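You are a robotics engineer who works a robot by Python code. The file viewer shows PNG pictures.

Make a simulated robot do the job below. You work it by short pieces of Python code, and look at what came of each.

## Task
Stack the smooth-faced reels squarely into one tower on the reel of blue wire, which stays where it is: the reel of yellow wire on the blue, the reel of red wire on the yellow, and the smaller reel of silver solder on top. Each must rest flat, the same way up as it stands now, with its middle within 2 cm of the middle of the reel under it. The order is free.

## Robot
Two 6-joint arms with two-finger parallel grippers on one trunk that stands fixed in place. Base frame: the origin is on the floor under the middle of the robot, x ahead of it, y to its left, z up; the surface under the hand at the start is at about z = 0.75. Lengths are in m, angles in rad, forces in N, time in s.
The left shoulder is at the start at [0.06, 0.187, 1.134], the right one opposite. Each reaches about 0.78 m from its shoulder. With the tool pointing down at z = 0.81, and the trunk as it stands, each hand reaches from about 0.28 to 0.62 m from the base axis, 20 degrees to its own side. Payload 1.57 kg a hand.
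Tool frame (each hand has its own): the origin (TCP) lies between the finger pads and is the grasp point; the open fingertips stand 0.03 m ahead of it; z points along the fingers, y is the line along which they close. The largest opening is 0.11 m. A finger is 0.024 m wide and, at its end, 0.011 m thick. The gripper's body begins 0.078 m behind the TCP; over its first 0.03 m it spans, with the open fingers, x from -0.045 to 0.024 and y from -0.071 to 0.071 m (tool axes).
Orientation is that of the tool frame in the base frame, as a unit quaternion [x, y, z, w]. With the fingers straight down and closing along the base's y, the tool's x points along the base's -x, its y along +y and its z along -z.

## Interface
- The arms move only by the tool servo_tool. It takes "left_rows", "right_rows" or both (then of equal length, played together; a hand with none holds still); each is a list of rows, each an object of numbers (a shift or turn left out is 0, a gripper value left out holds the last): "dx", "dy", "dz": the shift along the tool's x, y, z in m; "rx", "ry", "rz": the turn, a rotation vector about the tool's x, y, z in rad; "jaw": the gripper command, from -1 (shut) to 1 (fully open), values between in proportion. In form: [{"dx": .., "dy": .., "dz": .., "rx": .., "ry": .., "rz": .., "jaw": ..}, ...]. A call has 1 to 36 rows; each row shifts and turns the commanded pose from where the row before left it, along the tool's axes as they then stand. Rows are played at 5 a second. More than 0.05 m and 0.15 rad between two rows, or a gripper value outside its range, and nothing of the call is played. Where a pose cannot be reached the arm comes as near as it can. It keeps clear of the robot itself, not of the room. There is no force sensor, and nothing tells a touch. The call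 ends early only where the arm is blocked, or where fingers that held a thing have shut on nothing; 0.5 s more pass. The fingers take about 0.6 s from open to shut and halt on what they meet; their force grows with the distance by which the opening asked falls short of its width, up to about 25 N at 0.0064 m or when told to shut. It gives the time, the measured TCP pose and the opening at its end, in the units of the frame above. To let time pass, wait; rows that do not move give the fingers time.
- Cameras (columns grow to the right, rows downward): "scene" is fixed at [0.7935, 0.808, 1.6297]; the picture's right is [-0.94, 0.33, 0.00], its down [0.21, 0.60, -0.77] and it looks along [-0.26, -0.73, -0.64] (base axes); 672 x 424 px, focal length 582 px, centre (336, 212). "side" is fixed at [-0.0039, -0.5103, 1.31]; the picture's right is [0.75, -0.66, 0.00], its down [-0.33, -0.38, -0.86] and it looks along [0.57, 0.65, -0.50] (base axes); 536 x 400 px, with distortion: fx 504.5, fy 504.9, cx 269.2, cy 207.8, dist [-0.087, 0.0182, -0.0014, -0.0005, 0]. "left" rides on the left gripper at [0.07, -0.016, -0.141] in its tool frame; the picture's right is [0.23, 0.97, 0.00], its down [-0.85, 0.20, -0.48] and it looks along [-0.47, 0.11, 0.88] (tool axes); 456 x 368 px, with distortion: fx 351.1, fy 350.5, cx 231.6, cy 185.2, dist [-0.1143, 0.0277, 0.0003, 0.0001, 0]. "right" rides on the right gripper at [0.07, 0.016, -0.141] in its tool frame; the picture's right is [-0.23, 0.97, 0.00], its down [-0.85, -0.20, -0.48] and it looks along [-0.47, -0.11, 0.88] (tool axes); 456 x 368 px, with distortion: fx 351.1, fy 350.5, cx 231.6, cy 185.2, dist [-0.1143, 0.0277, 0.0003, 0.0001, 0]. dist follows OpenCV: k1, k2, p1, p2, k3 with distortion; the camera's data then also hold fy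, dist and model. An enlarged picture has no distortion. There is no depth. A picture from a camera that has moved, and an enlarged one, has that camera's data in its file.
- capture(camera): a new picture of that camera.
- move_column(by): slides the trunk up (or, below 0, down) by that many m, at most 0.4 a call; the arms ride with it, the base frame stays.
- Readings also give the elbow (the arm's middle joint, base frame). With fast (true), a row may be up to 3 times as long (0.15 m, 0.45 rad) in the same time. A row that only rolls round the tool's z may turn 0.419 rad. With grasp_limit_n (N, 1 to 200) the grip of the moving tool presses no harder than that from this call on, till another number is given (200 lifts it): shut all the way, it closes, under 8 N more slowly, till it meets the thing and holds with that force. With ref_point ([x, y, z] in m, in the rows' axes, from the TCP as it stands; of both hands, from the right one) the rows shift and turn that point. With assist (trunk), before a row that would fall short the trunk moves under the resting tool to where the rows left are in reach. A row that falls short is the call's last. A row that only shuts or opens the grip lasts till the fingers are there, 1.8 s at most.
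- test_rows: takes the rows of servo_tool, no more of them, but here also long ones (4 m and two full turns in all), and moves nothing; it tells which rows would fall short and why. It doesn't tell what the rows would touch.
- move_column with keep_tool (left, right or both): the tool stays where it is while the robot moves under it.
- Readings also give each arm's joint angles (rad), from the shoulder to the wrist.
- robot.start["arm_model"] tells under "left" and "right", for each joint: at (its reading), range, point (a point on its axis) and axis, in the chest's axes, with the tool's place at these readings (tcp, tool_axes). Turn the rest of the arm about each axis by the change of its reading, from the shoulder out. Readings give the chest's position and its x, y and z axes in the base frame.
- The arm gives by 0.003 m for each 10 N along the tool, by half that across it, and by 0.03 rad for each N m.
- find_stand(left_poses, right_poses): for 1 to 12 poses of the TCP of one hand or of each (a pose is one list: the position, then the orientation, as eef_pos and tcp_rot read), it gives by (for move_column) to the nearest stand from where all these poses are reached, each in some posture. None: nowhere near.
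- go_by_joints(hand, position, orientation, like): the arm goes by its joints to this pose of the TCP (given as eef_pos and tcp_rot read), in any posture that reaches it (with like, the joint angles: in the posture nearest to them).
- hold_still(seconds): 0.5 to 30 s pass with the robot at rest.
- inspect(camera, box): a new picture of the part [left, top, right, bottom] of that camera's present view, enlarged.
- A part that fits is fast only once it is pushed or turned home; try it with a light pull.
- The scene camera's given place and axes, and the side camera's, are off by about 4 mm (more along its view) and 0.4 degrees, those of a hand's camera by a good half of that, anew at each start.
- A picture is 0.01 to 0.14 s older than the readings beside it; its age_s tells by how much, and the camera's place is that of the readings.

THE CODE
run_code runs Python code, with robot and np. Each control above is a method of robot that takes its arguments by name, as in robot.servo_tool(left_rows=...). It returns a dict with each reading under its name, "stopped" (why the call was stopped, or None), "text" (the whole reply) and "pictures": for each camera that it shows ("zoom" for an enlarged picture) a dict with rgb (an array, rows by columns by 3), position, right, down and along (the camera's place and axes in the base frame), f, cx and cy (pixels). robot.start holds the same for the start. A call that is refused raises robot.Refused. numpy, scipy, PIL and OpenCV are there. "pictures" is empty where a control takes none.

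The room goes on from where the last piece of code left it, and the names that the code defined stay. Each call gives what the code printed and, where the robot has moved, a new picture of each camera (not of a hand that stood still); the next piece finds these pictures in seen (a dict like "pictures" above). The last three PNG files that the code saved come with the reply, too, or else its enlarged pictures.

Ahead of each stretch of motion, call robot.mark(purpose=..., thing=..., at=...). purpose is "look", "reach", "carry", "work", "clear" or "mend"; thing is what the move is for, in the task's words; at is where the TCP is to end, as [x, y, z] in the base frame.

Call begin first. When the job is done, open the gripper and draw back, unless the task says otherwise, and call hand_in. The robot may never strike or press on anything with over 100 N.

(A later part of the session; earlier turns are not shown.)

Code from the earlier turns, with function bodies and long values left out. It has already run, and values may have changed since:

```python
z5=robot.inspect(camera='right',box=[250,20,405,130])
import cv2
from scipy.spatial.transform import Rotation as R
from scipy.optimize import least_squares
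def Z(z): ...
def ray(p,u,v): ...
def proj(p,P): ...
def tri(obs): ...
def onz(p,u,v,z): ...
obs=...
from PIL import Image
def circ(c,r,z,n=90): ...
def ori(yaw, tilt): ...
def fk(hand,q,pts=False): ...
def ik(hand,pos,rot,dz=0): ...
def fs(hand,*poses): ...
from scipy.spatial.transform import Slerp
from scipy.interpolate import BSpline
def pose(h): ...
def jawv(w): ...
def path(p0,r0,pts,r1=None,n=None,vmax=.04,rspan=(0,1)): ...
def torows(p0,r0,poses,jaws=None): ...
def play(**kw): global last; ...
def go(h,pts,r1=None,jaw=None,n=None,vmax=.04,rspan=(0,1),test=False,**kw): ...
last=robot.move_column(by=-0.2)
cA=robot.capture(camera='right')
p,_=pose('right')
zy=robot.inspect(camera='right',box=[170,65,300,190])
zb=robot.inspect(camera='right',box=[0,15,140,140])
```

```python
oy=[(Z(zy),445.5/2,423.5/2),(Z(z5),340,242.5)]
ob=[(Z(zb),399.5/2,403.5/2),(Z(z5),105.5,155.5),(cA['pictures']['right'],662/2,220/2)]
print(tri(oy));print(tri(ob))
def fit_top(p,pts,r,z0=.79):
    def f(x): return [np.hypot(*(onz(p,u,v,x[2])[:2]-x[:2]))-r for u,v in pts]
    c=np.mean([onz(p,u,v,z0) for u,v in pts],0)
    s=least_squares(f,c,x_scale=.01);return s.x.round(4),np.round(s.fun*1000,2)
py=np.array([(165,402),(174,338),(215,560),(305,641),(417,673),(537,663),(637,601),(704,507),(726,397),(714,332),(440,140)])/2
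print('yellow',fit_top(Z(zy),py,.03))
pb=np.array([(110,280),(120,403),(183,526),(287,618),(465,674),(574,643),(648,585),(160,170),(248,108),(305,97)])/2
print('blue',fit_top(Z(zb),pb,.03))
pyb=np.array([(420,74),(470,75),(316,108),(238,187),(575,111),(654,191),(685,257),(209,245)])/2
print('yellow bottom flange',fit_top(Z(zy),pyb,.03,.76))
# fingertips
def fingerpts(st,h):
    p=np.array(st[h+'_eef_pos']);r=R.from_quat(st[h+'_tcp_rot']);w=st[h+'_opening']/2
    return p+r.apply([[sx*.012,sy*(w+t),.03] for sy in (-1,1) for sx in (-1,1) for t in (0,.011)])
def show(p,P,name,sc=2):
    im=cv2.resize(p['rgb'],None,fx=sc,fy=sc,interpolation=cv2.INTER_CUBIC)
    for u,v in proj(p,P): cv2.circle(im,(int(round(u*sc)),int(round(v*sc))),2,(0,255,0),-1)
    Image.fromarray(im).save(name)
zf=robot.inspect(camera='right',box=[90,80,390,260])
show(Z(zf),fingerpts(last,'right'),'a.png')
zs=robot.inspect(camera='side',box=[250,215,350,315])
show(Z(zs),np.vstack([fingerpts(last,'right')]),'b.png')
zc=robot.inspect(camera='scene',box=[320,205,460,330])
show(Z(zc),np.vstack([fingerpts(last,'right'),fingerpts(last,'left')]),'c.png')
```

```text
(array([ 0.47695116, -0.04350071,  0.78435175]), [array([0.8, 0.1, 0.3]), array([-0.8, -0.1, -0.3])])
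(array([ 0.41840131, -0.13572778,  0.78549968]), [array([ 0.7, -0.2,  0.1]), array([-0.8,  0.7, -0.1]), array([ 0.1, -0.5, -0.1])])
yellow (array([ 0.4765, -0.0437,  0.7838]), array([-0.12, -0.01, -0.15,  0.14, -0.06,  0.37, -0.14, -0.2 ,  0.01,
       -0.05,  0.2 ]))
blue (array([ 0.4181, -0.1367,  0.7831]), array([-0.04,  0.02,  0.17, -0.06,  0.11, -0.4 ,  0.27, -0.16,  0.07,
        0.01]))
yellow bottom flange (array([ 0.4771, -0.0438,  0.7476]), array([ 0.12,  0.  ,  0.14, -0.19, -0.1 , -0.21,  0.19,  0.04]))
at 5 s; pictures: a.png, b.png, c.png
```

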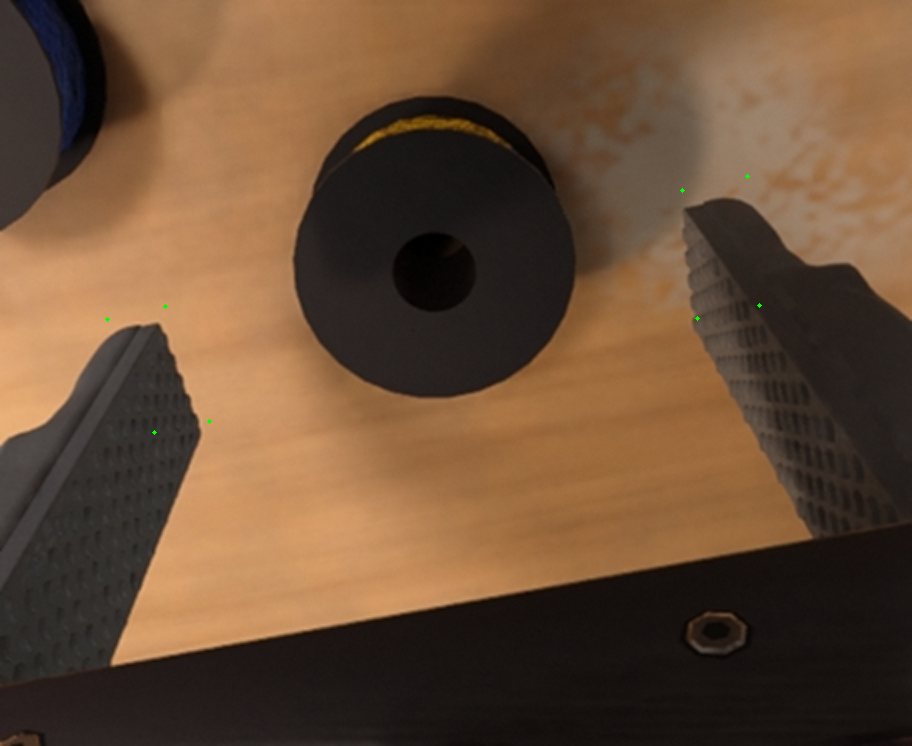

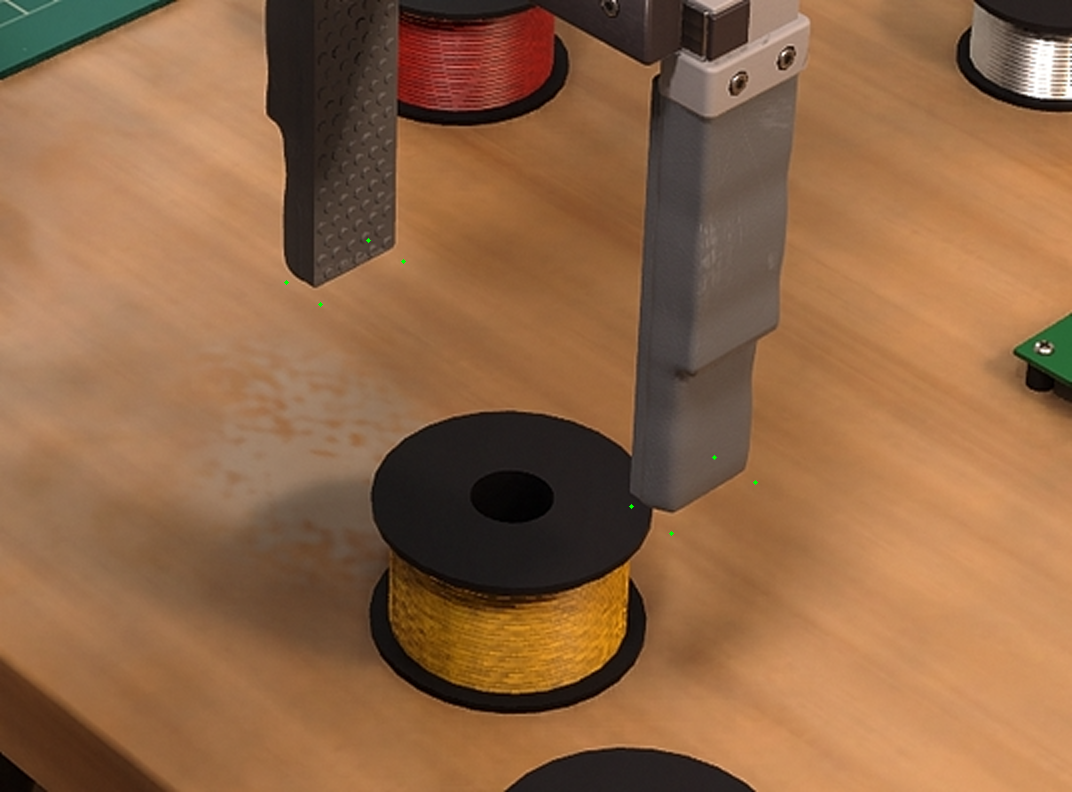

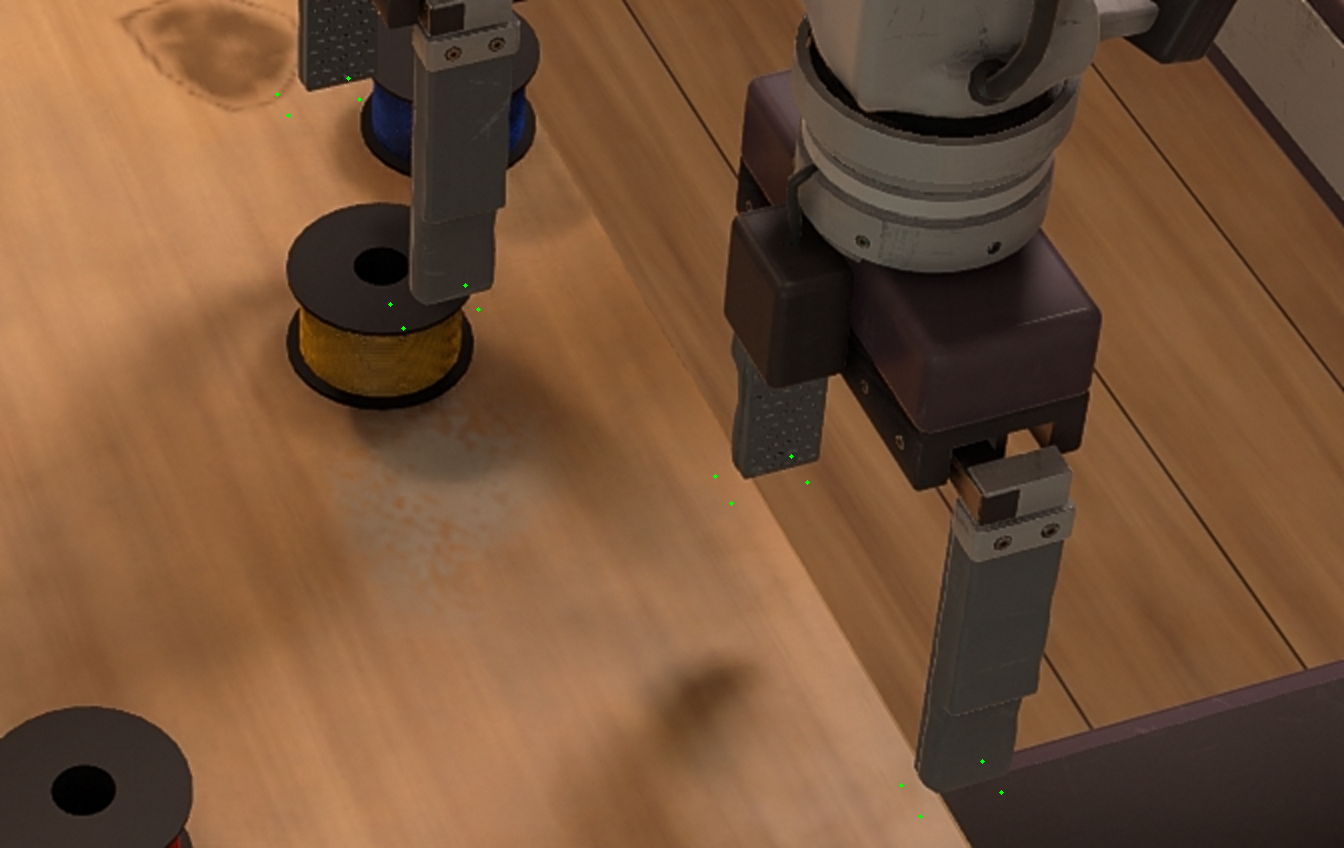

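```python
FR=fingerpts(last,'right');FL=fingerpts(last,'left')
print(np.round(proj(Z(zs),FR)*2));print(np.round(proj(Z(zc),np.vstack([FR,FL]))*2));print(np.round(proj(Z(zf),FR)*2))
def corr(p,x):
    q=dict(p);r=R.from_rotvec(x[:3])
    for k in ('right','down','along'):q[k]=r.apply(p[k])
    q['position']=p['position']+x[3:];return q
cal={'side':[(Z(zs),FR[6],(315,287)),(Z(zs),FR[4],(395,247)),(Z(zs),FR[2],(630,491))],
'scene':[(Z(zc),FR[0],(308,91)),(Z(zc),FL[0],(747,478)),(Z(zc),FL[2],(820,459))]}
CX={}
for k,c in cal.items():
    s=least_squares(lambda x:np.r_[np.concatenate([(proj(corr(p,x),P)[0]*2-uv)/3 for p,P,uv in c]),x[:3]/.007,x[3:]/.004],np.zeros(6))
    CX[k]=s.x;print(k,s.x.round(4),s.fun.round(1))
for k,o in obs.items():
    print(k,tri([(corr(o[0][0],CX['scene']),*o[0][1:]),(corr(o[1][0],CX['side']),*o[1][1:])]))
```

```text
[[714. 457.]
 [755. 482.]
 [631. 506.]
 [671. 533.]
 [403. 261.]
 [368. 240.]
 [320. 304.]
 [286. 282.]]
[[ 288.  115.]
 [ 277.   94.]
 [ 359.   99.]
 [ 348.   78.]
 [ 390.  304.]
 [ 403.  328.]
 [ 465.  285.]
 [ 478.  309.]
 [ 731.  503.]
 [ 715.  476.]
 [ 807.  482.]
 [ 791.  456.]
 [ 901.  785.]
 [ 920.  816.]
 [ 982.  761.]
 [1001.  792.]]
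[[209. 421.]
 [154. 432.]
 [165. 306.]
 [107. 319.]
 [697. 318.]
 [759. 305.]
 [682. 190.]
 [747. 176.]]
side [-0.0016  0.0022 -0.0034 -0.0002  0.0013 -0.0018] [ 0.1  0.6  0.9 -0.4 -1.  -0.2 -0.2  0.3 -0.5 -0.   0.3 -0.4]
scene [ 0.0047 -0.0019  0.0054  0.001   0.0021  0.0002] [-0.8 -0.  -0.2  0.2  0.9 -0.1  0.7 -0.3  0.8  0.3  0.5  0.1]
blue (array([ 0.41546   , -0.1351825 ,  0.78293161]), [array([ 0.2, -0.1,  0.1]), array([-0.2,  0.1, -0.1])])
yellow (array([ 0.47371843, -0.04203967,  0.78291398]), [array([ 0.1, -0.1,  0. ]), array([-0.1,  0.1, -0. ])])
red (array([0.62220505, 0.12882331, 0.78303498]), [array([-0.1,  0.1, -0. ]), array([ 0.1, -0.1,  0. ])])
silver (array([0.73984549, 0.02451324, 0.77525208]), [array([-0.2,  0.2, -0.1]), array([ 0.2, -0.2,  0.1])])
at 5 s; pictures: none, as the robot has not moved
```

```python
BLUE=np.array([.416,-.1355]);YEL=np.array([.474,-.0425])
robot.mark(purpose='reach',thing='reel of yellow wire',at=[*YEL,.785])
go('right',[[*YEL,.825],[*YEL,.785]],ori(0,0),n=5)
play(right_rows=[{'jaw':-1}],grasp_limit_n=15)
stG=last
zs=robot.inspect(camera='side',box=[245,245,365,365])
zf=robot.inspect(camera='right',box=[140,90,350,280])
```

```text
clock: 6.7
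left_eef_pos: [0.4039, 0.1593, 0.841]
left_tcp_rot: [0.0, 1.0, 0.001, -0.001]
left_opening: 0.11
left_joint angles: [-0.086, 0.304, 0.0, 1.854, 0.0, 0.984, 0.086]
left_elbow: [0.1765, 0.1761, 1.196]
right_eef_pos: [0.4758, -0.0431, 0.7852]
right_tcp_rot: [0.001, 1.0, 0.0, -0.001]
right_opening: 0.0921
right_joint angles: [-0.337, 0.688, 0.0, 1.438, -0.002, 1.016, 0.339]
right_elbow: [0.2537, -0.1218, 1.1345]
right joints allow a turn about the tool's z of: [2.618, -3.316]
trunk travel left (down, up): [-0.462, 0.528]
chest position: [0.0012, 0.0003, 0.9334]
chest axes: [[1.0, 0.0, -0.0014], [0.0, 1.0, -0.0003], [0.0014, 0.0003, 1.0]]
clock: 8.5
left_eef_pos: [0.404, 0.1592, 0.841]
left_tcp_rot: [0.0, 1.0, 0.001, -0.001]
left_opening: 0.11
left_joint angles: [-0.086, 0.304, 0.0, 1.854, 0.0, 0.984, 0.086]
left_elbow: [0.1765, 0.1761, 1.196]
right_eef_pos: [0.4755, -0.0428, 0.7855]
right_tcp_rot: [0.001, 1.0, -0.003, -0.001]
right_opening: 0.0585
right_joint angles: [-0.34, 0.688, 0.0, 1.438, -0.007, 1.018, 0.344]
right_elbow: [0.2547, -0.1167, 1.134]
right joints allow a turn about the tool's z of: [2.618, -3.316]
trunk travel left (down, up): [-0.462, 0.528]
chest position: [0.0013, 0.0003, 0.9334]
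chest axes: [[1.0, 0.0, -0.0015], [0.0, 1.0, -0.0003], [0.0015, 0.0003, 1.0]]
at 9 s; pictures: scene, right, side, 047_zoom.png, 048_zoom.png
```

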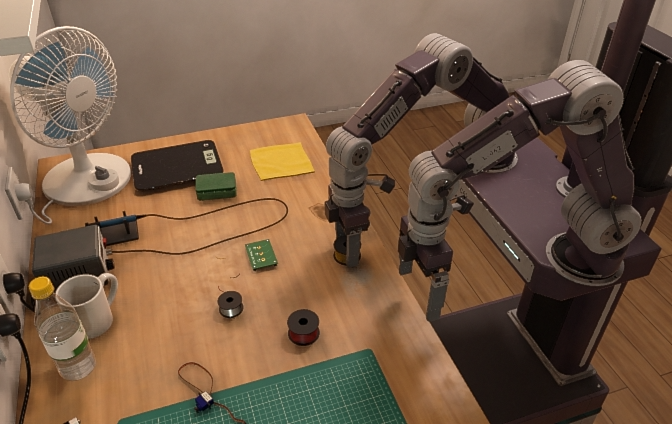

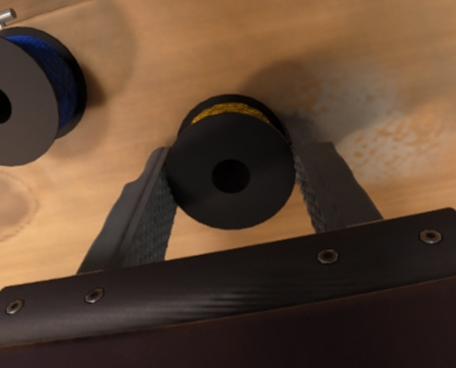

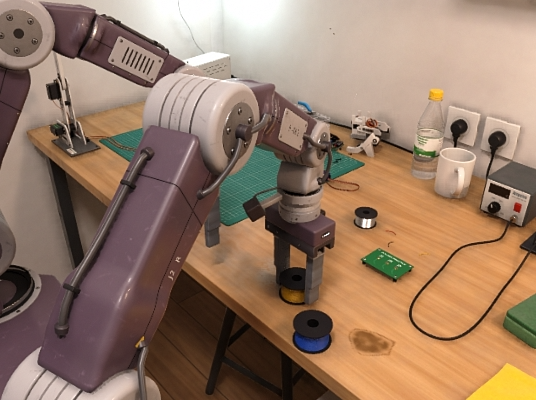

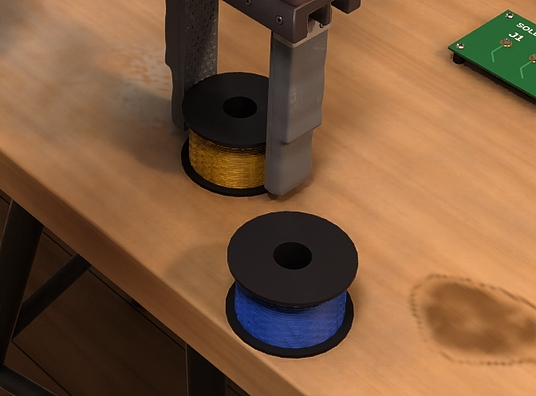

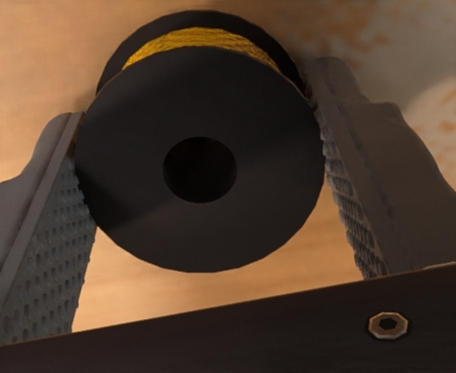

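```python
sd=corr(Z(zs),CX['side'])
yy=onz(sd,239.5,106.5,.7832);bb=onz(sd,292.5,255,.7832);print(yy,bb,onz(Z(zf),200,170,.7838))
p,r=pose('right')
T=p+np.r_[(bb-yy)[:2],.034];print(T)
robot.mark(purpose='carry',thing='reel of yellow wire',at=list(map(float,T)))
go('right',[p+[0,0,.062],T+[0,0,.032],T+[0,0,.009]],r,n=10)
zs=robot.inspect(camera='side',box=[265,275,365,365])
zf2=robot.inspect(camera='right',box=[140,90,350,280])
zc=robot.inspect(camera='scene',box=[315,175,400,245])
```

```text
[ 0.47350553 -0.04163912  0.7832    ] [ 0.41555515 -0.13533961  0.7832    ] [ 0.47531038 -0.04326475  0.7838    ]
[ 0.41754962 -0.13650049  0.8195    ]
clock: 10.8
left_eef_pos: [0.4042, 0.159, 0.8409]
left_tcp_rot: [0.0, 1.0, 0.001, -0.001]
left_opening: 0.11
left_joint angles: [-0.086, 0.305, 0.0, 1.852, 0.0, 0.984, 0.086]
left_elbow: [0.177, 0.1797, 1.1946]
right_eef_pos: [0.4168, -0.1373, 0.8272]
right_tcp_rot: [0.0, 1.0, -0.002, 0.0]
right_opening: 0.0587
right_joint angles: [-0.141, 0.372, 0.0, 1.812, -0.003, 0.958, 0.143]
right_elbow: [0.1938, -0.166, 1.1869]
right joints allow a turn about the tool's z of: [2.793, -3.142]
trunk travel left (down, up): [-0.462, 0.528]
chest position: [0.001, -0.0, 0.9334]
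chest axes: [[1.0, 0.0, -0.0012], [0.0, 1.0, 0.0], [0.0012, 0.0, 1.0]]
at 11 s; pictures: scene, right, side, 051_zoom.png, 052_zoom.png, 053_zoom.png
```

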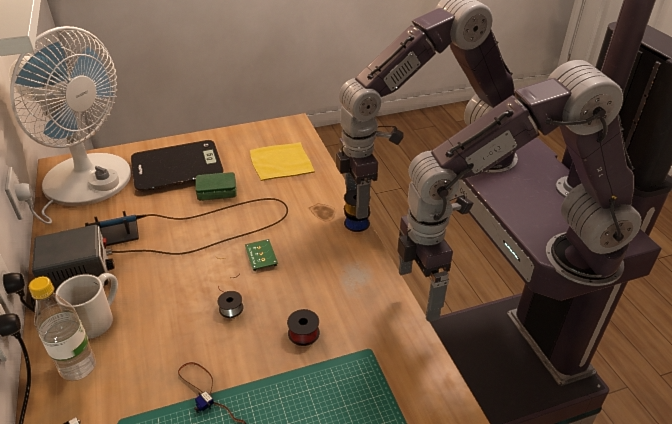

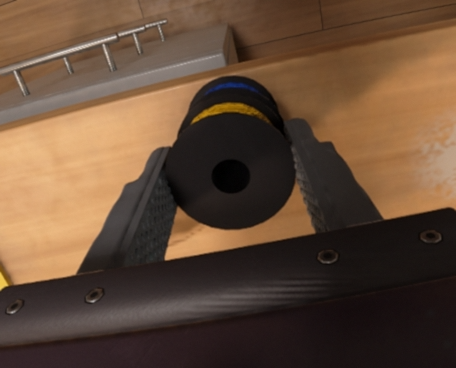

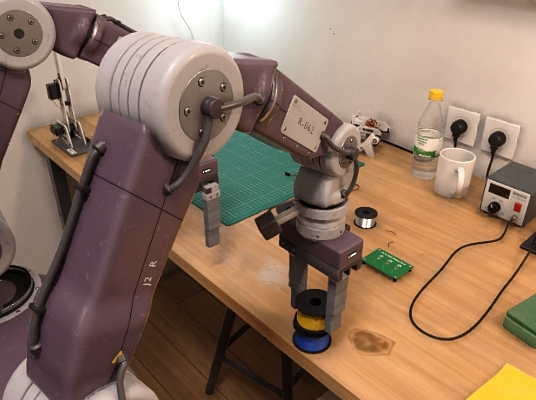

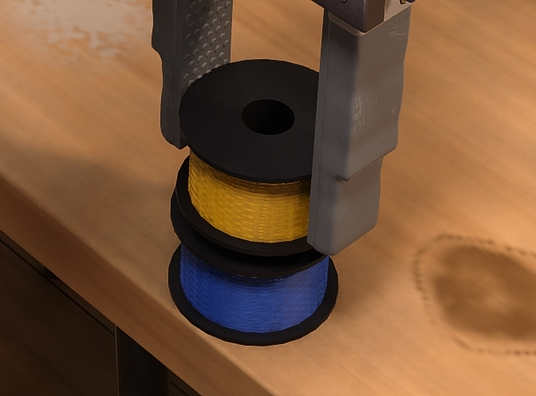

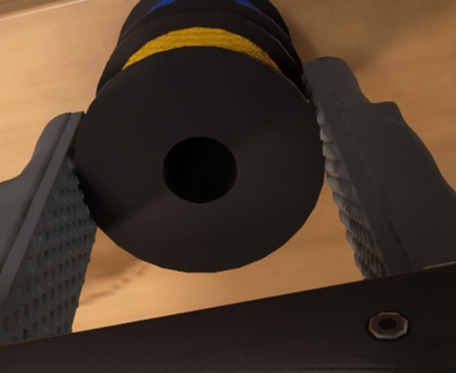

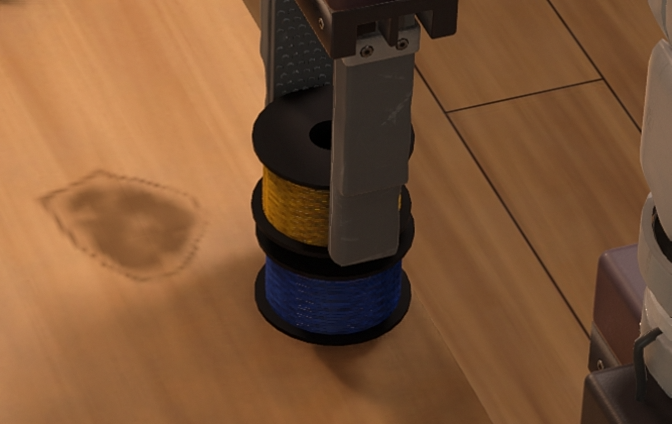

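```python
print(onz(corr(Z(zs),CX['side']),268,116.5,.7832+.0417))
p,r=pose('right')
go('right',[p+[.0003,.0006,-.009]],r,n=3)
zs=robot.inspect(camera='side',box=[265,275,365,365])
zc=robot.inspect(camera='scene',box=[315,175,400,245])
```

```text
[ 0.41673221 -0.13674568  0.8249    ]
clock: 11.8
left_eef_pos: [0.404, 0.159, 0.841]
left_tcp_rot: [0.0, 1.0, 0.001, -0.001]
left_opening: 0.11
left_joint angles: [-0.086, 0.305, 0.0, 1.854, 0.0, 0.984, 0.086]
left_elbow: [0.1753, 0.1774, 1.1972]
right_eef_pos: [0.4177, -0.1373, 0.819]
right_tcp_rot: [0.001, 1.0, -0.002, 0.001]
right_opening: 0.0587
right_joint angles: [-0.143, 0.384, 0.0, 1.826, -0.005, 0.93, 0.145]
right_elbow: [0.1964, -0.1682, 1.1847]
right joints allow a turn about the tool's z of: [2.793, -3.142]
trunk travel left (down, up): [-0.462, 0.528]
chest position: [0.001, -0.0, 0.9334]
chest axes: [[1.0, 0.0, -0.0012], [0.0, 1.0, 0.0], [0.0012, 0.0, 1.0]]
at 12 s; pictures: scene, right, side, 056_zoom.png, 057_zoom.png
```

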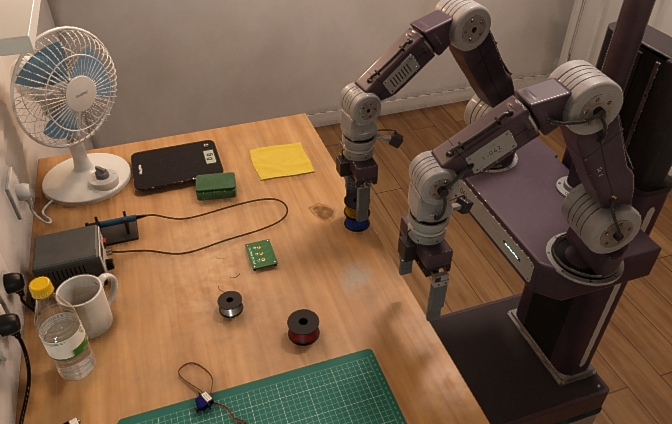

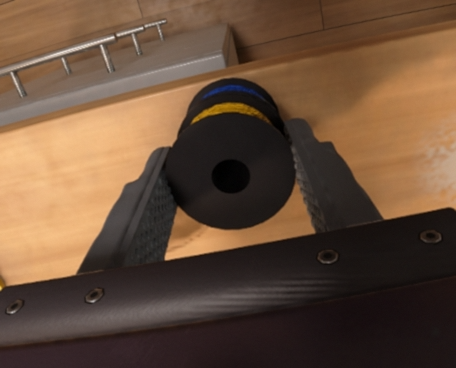

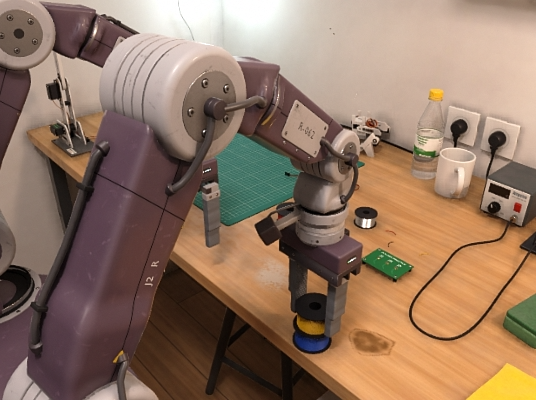

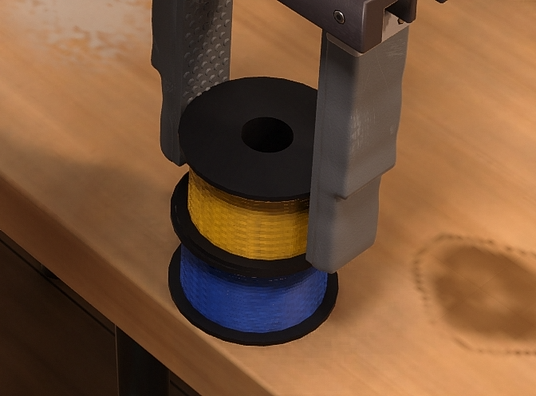

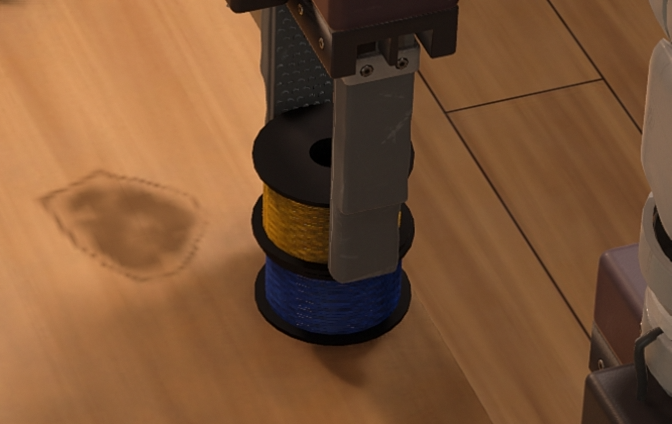

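```python
PARK=[.43,-.36,.90]
robot.mark(purpose='clear',thing='reel of yellow wire',at=PARK)
p,r=pose('right')
ps=path(p,r,[p+[0,0,.05],p+[0,0,.08],[.422,-.22,.90],PARK],r,n=12)
play(right_rows=[{'jaw':jawv(.09)}]+torows(p,r,ps))
RED=np.array([.622,.129]);SIL=np.array([.740,.0245])
oR=ori(-6,20);zR=oR.apply([0,0,1])
GR=np.array([*RED,.787])-.002*np.array([np.cos(np.radians(-6)),np.sin(np.radians(-6)),0])
pre=GR-.06*zR;print(GR,pre)
p,r=pose('left')
go('left',[[.53,.139,.875],pre,GR],oR,test=True)
```

```text
clock: 15.6
left_eef_pos: [0.4045, 0.1574, 0.8409]
left_tcp_rot: [0.0, 1.0, 0.001, -0.001]
left_opening: 0.11
left_joint angles: [-0.086, 0.305, 0.0, 1.852, 0.0, 0.986, 0.086]
left_elbow: [0.1753, 0.1774, 1.1972]
right_eef_pos: [0.4297, -0.358, 0.9006]
right_tcp_rot: [0.001, 1.0, -0.002, 0.0]
right_opening: 0.0902
right_joint angles: [0.433, 0.45, 0.0, 1.379, -0.002, 1.309, -0.431]
right_elbow: [0.1978, -0.2504, 1.177]
right joints allow a turn about the tool's z of: [3.316, -2.443]
trunk travel left (down, up): [-0.462, 0.528]
chest position: [0.001, -0.0005, 0.9334]
chest axes: [[1.0, 0.0, -0.0012], [0.0, 1.0, 0.0005], [0.0012, -0.0005, 1.0]]
[0.62001096 0.12920906 0.787     ] [0.59960216 0.13135411 0.84338156]
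10 every row is in reach
at 16 s; pictures: scene, right, side
```

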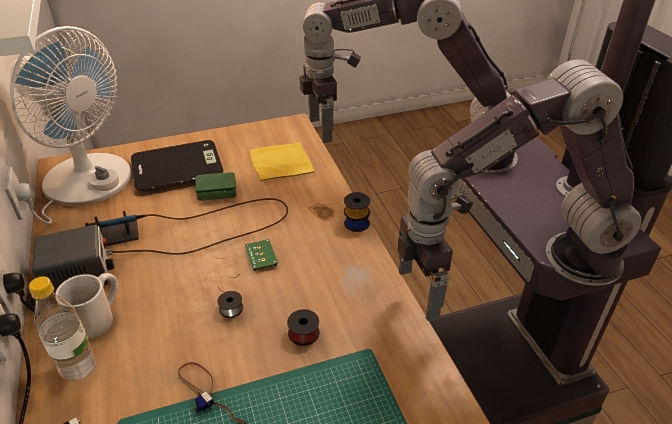

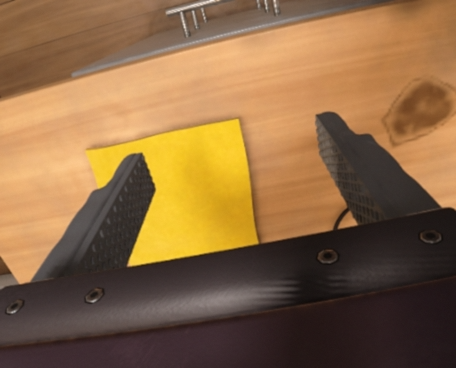

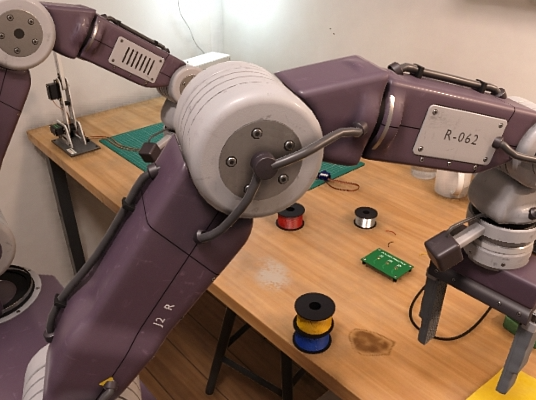

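```python
t1=robot.inspect(camera='side',box=[265,275,365,365])
t2=robot.inspect(camera='scene',box=[315,175,400,245])
robot.mark(purpose='reach',thing='reel of red wire',at=list(map(float,GR)))
go('left',[[.565,.135,.868],pre],oR,jaw=.092,n=10)
zr=robot.inspect(camera='left',box=[90,50,390,260])
show(Z(zr),np.vstack([fingerpts(last,'left'),circ(RED,.03,.7835,36),[[*RED,.7835]]]),'a.png')
show(corr(Z(t1),CX['side']),np.vstack([circ(BLUE,.03,.8172,36),circ(BLUE,.03,.7495,36),[[*BLUE,.8172]]]),'b.png')
show(corr(Z(t2),CX['scene']),np.vstack([circ(BLUE,.03,.8172,36),circ(BLUE,.03,.7495,36),[[*BLUE,.8172]]]),'c.png')
```

```text
clock: 18.9
left_eef_pos: [0.5989, 0.1318, 0.8438]
left_tcp_rot: [0.052, 0.983, -0.01, 0.176]
left_opening: 0.0912
left_joint angles: [-0.099, 0.696, 0.0, 1.237, 0.005, 0.852, -0.007]
left_elbow: [0.27, 0.1664, 1.1313]
right_eef_pos: [0.4296, -0.3581, 0.9007]
right_tcp_rot: [0.001, 1.0, -0.001, 0.0]
right_opening: 0.0902
right_joint angles: [0.433, 0.449, 0.0, 1.381, -0.002, 1.309, -0.433]
right_elbow: [0.2006, -0.2503, 1.1789]
left joints allow a turn about the tool's z of: [2.967, -2.967]
trunk travel left (down, up): [-0.462, 0.528]
chest position: [0.0015, -0.0012, 0.9347]
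chest axes: [[1.0, 0.0, -0.0017], [0.0, 1.0, 0.0006], [0.0017, -0.0006, 1.0]]
at 19 s; pictures: scene, left, side, a.png, b.png, c.png
```

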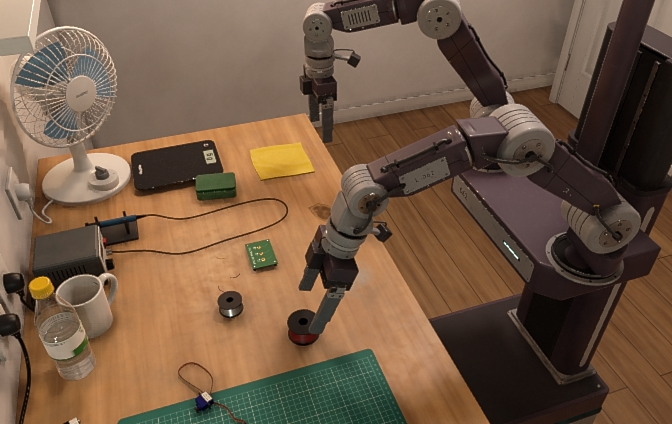

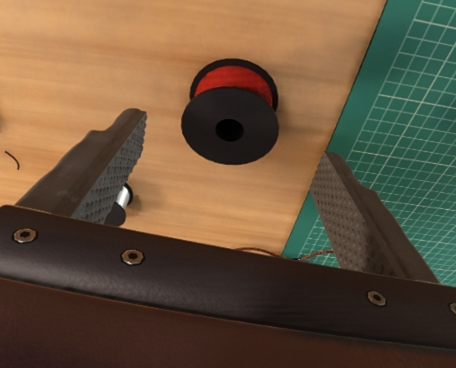

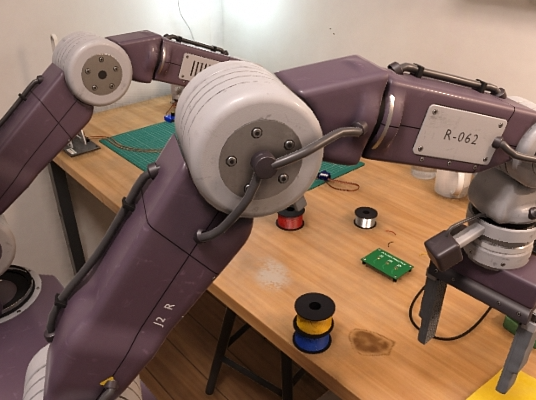

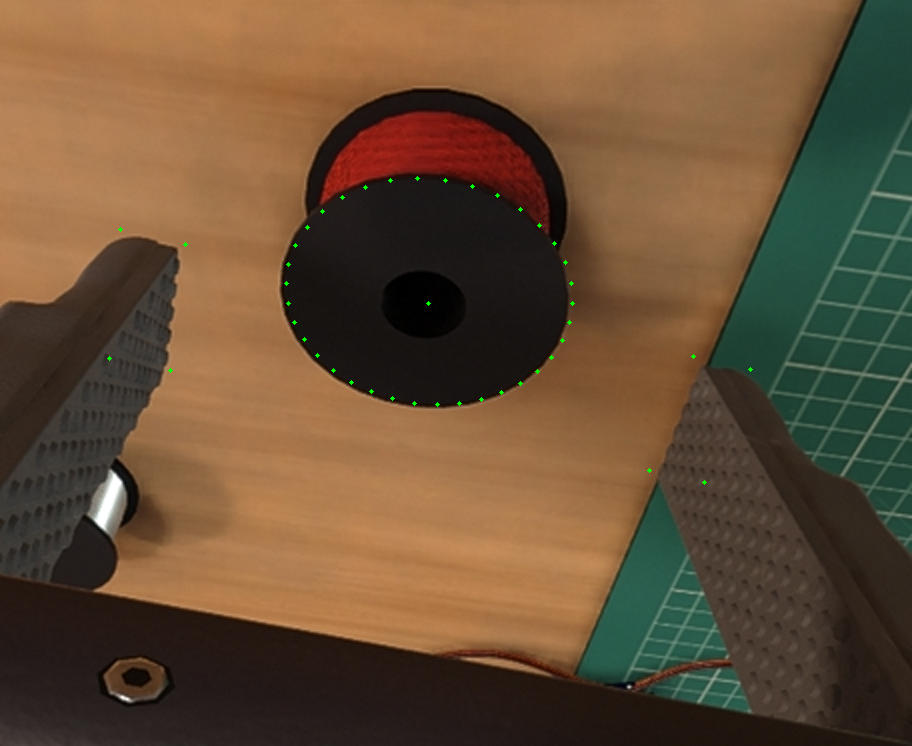

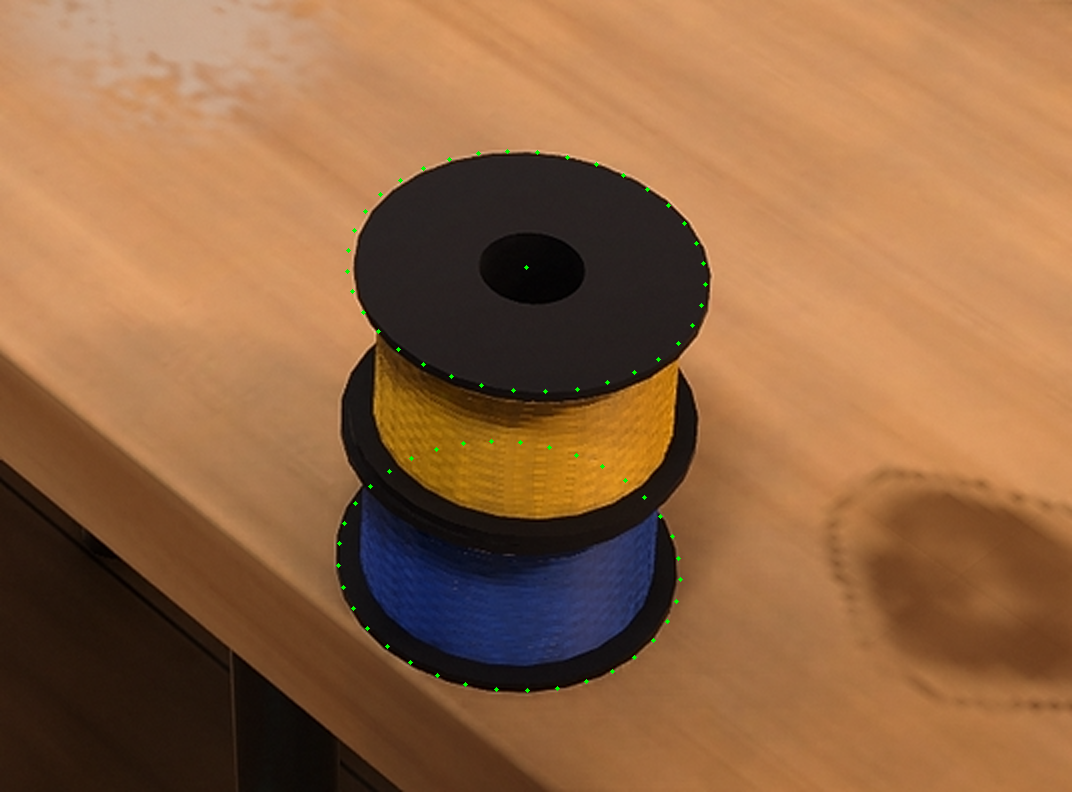

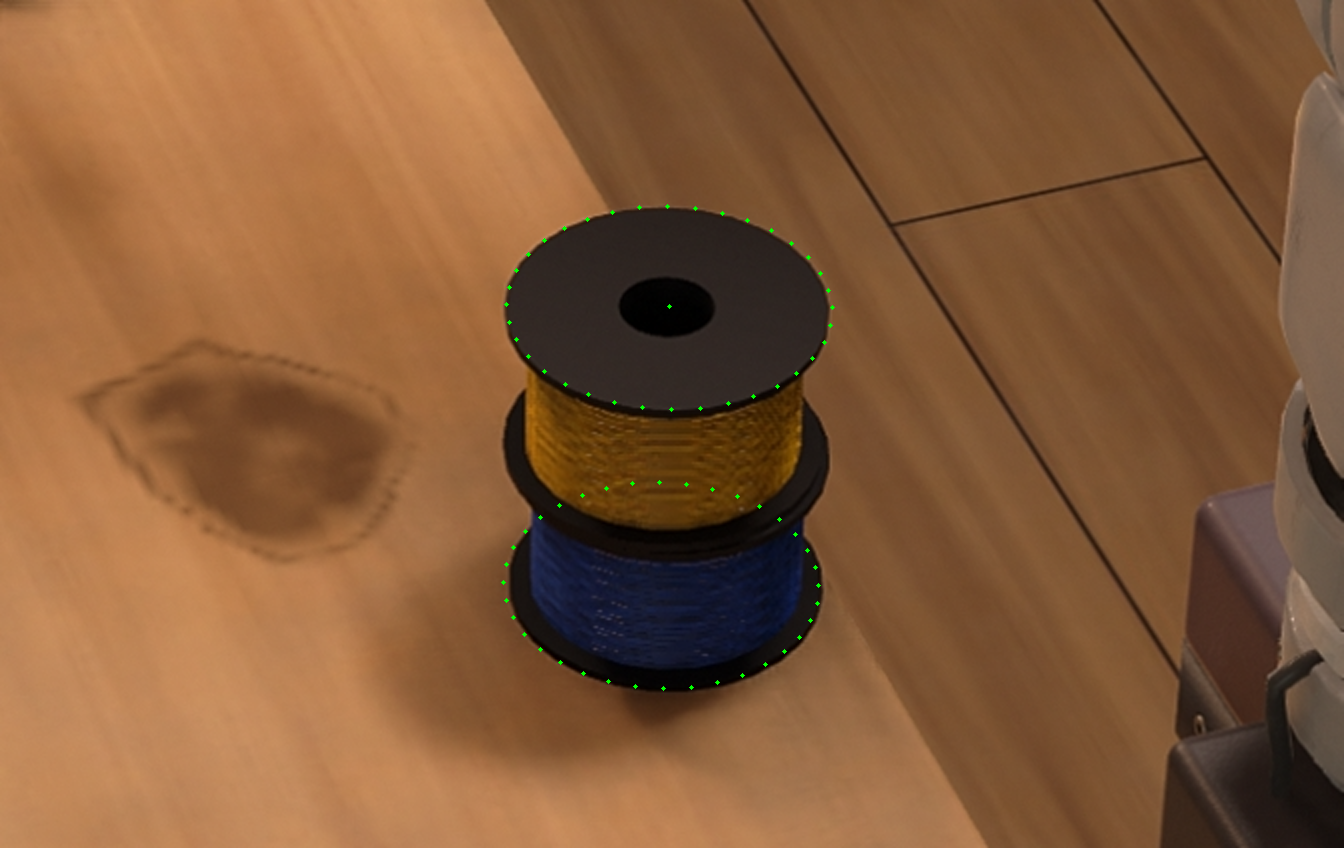

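```python
go('left',[GR+[0,-.0008,0]],oR,n=5)
play(left_rows=[{'jaw':-1}],grasp_limit_n=15)
stR=last
zr1=robot.inspect(camera='left',box=[130,70,340,260])
zc=robot.inspect(camera='scene',box=[265,285,355,360])
zs=robot.inspect(camera='side',box=[250,180,340,250])
```

```text
clock: 20.4
left_eef_pos: [0.6209, 0.1308, 0.7876]
left_tcp_rot: [0.052, 0.984, -0.01, 0.171]
left_opening: 0.0912
left_joint angles: [-0.101, 0.857, 0.0, 1.157, 0.003, 0.78, -0.005]
left_elbow: [0.2975, 0.1621, 1.0923]
right_eef_pos: [0.4295, -0.3581, 0.9007]
right_tcp_rot: [0.001, 1.0, -0.001, 0.001]
right_opening: 0.0902
right_joint angles: [0.435, 0.449, 0.0, 1.382, -0.002, 1.307, -0.433]
right_elbow: [0.2006, -0.2503, 1.1789]
left joints allow a turn about the tool's z of: [2.967, -2.967]
trunk travel left (down, up): [-0.462, 0.528]
chest position: [0.0016, -0.0012, 0.9347]
chest axes: [[1.0, 0.0, -0.0018], [0.0, 1.0, 0.0006], [0.0018, -0.0006, 1.0]]
clock: 22.4
left_eef_pos: [0.6206, 0.1305, 0.7874]
left_tcp_rot: [0.052, 0.984, -0.009, 0.172]
left_opening: 0.0584
left_joint angles: [-0.103, 0.855, 0.0, 1.164, 0.002, 0.773, -0.003]
left_elbow: [0.2973, 0.1642, 1.0978]
right_eef_pos: [0.4295, -0.3581, 0.9007]
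right_tcp_rot: [0.001, 1.0, -0.001, 0.0]
right_opening: 0.0902
right_joint angles: [0.435, 0.449, 0.0, 1.382, -0.002, 1.307, -0.433]
right_elbow: [0.2006, -0.2503, 1.1789]
left joints allow a turn about the tool's z of: [2.967, -2.967]
trunk travel left (down, up): [-0.462, 0.528]
chest position: [0.0016, -0.0012, 0.9347]
chest axes: [[1.0, 0.0, -0.0018], [0.0, 1.0, 0.0006], [0.0018, -0.0006, 1.0]]
at 22 s; pictures: scene, left, side, 069_zoom.png, 070_zoom.png, 071_zoom.png
```

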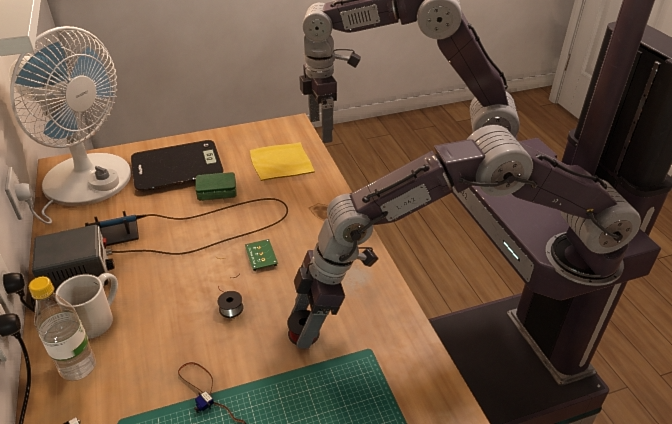

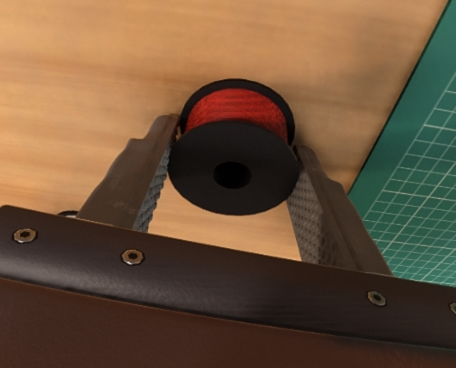

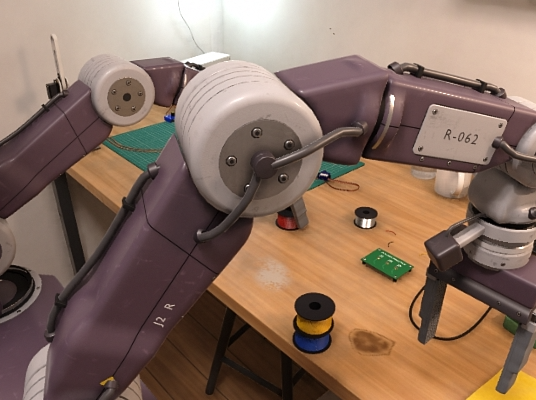

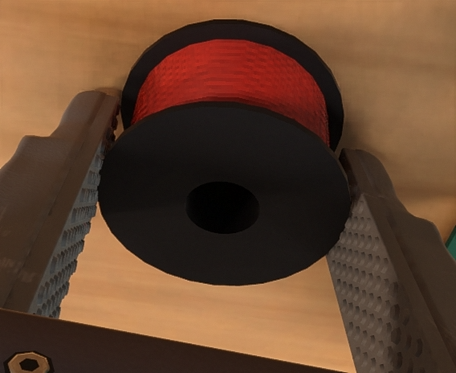

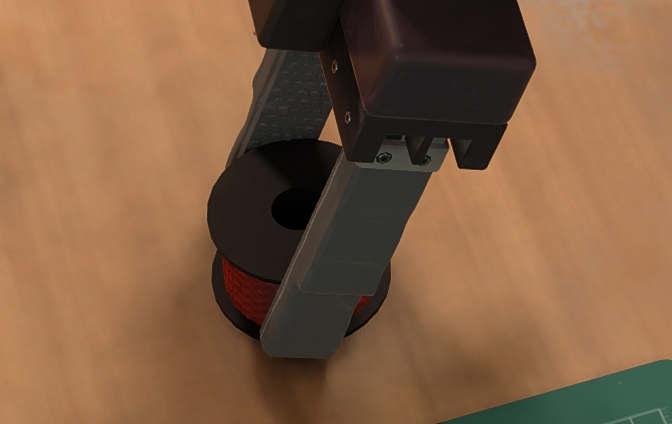

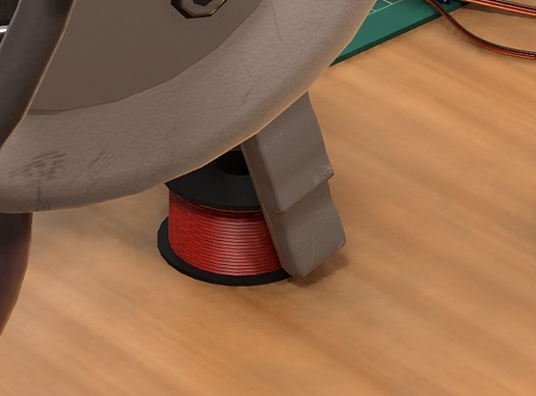

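```python
p,r=pose('left')
c1=onz(Z(zr1),222.5,207.5,.7835);c2=onz(corr(Z(zc),CX['scene']),298,208,.7832);print(c1,c2)
c=(c1+c2)/2
TOW=np.array([.4163,-.136])
Rz=R.from_euler('z',-25,degrees=True)
T=np.r_[TOW,c[2]+.068]+Rz.apply(p-c);rT=Rz*r;print(T)
way=[p+[-.003,0,.085],T+[.004,.006,.05],T+[0,0,.010]]
ps=go('left',way,rT,n=17,test=True)
print(np.round([q for q,_ in ps],3))
robot.mark(purpose='carry',thing='reel of red wire',at=list(map(float,T)))
go('left',way,rT,n=17)
zr2=robot.inspect(camera='left',box=[130,70,340,260])
zs=robot.inspect(camera='side',box=[260,260,370,365])
zc=robot.inspect(camera='scene',box=[315,165,400,245])
```

```text
[0.62328781 0.12900827 0.7835    ] [0.62249833 0.12960445 0.7832    ]
[ 0.41472623 -0.13394911  0.8554    ]
17 every row is in reach
[[ 0.62   0.13   0.791]
 [ 0.619  0.129  0.802]
 [ 0.616  0.125  0.819]
 [ 0.607  0.116  0.837]
 [ 0.594  0.099  0.854]
 [ 0.578  0.078  0.868]
 [ 0.559  0.054  0.878]
 [ 0.538  0.027  0.885]
 [ 0.517 -0.     0.889]
 [ 0.496 -0.027  0.892]
 [ 0.477 -0.053  0.894]
 [ 0.458 -0.077  0.893]
 [ 0.442 -0.098  0.891]
 [ 0.428 -0.116  0.886]
 [ 0.419 -0.128  0.878]
 [ 0.415 -0.133  0.869]
 [ 0.415 -0.134  0.865]]
clock: 26.1
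left_eef_pos: [0.4131, -0.1361, 0.8662]
left_tcp_rot: [0.262, 0.95, -0.046, 0.163]
left_opening: 0.0588
left_joint angles: [-0.78, 0.461, 0.0, 1.557, -0.11, 0.792, 0.307]
left_elbow: [0.1717, 0.073, 1.1759]
right_eef_pos: [0.4296, -0.3585, 0.9005]
right_tcp_rot: [0.001, 1.0, -0.001, 0.0]
right_opening: 0.0902
right_joint angles: [0.433, 0.45, 0.0, 1.379, -0.002, 1.309, -0.431]
right_elbow: [0.2006, -0.2503, 1.1789]
left joints allow a turn about the tool's z of: [3.316, -2.618]
trunk travel left (down, up): [-0.462, 0.528]
chest position: [0.0009, -0.0018, 0.9336]
chest axes: [[1.0, 0.0, -0.0012], [0.0, 1.0, 0.0013], [0.0012, -0.0013, 1.0]]
at 26 s; pictures: scene, left, side, 075_zoom.png, 076_zoom.png, 077_zoom.png
```

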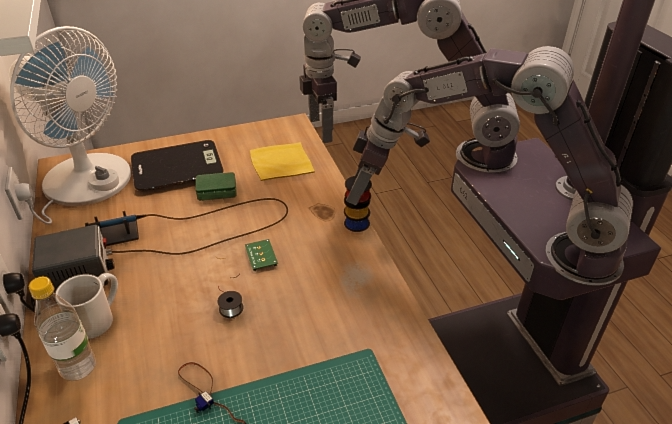

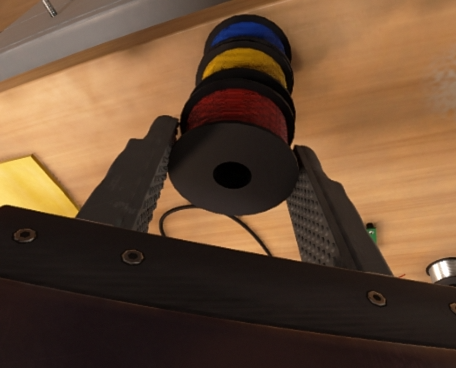

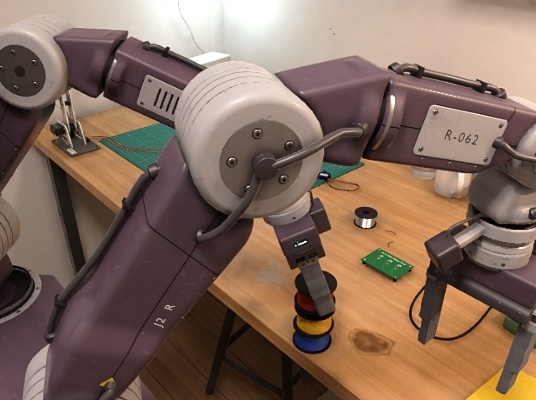

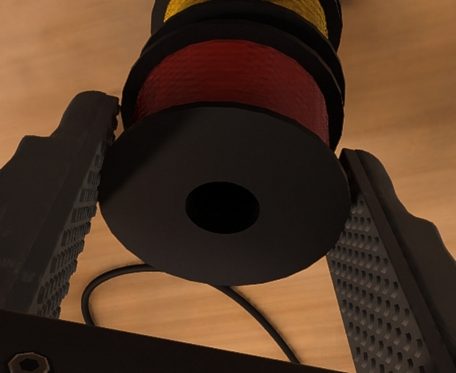

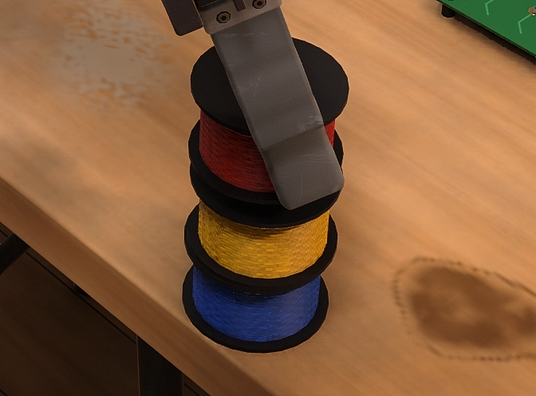

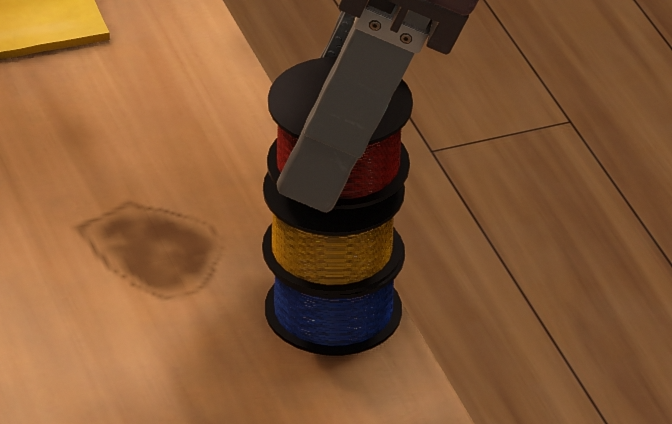

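```python
sd=corr(Z(zs),CX['side']);sc=corr(Z(zc),CX['scene'])
def fit_ext(items,r,x0):
    # items: (pic, left, right, top) extremes of a top face
    def f(x):
        o=[]
        for p,l,rr,t in items:
            a=proj(p,circ(x,r,x[2],360))
            for m,v in ((a[:,0].min(),l),(a[:,0].max(),rr),(a[:,1].min(),t)):
                if v is not None:o.append(m-v)
        return o
    s=least_squares(f,x0,x_scale=.01);return s.x.round(4),np.round(s.fun,1)
print(fit_ext([(sd,191,349.5,None),(sc,268,413,57.5)],.03,[*TOW,.86]))
P=np.vstack([circ(TOW,.03,.862,36),circ(TOW,.03,.828,36),circ(TOW,.03,.8172,36)])
show(sd,P,'a.png');show(sc,P,'b.png')
```

```text
(array([ 0.4132, -0.1389,  0.8597]), array([-0.6,  0.5, -0. , -0. ,  0. ]))
at 26 s; pictures: a.png, b.png
```

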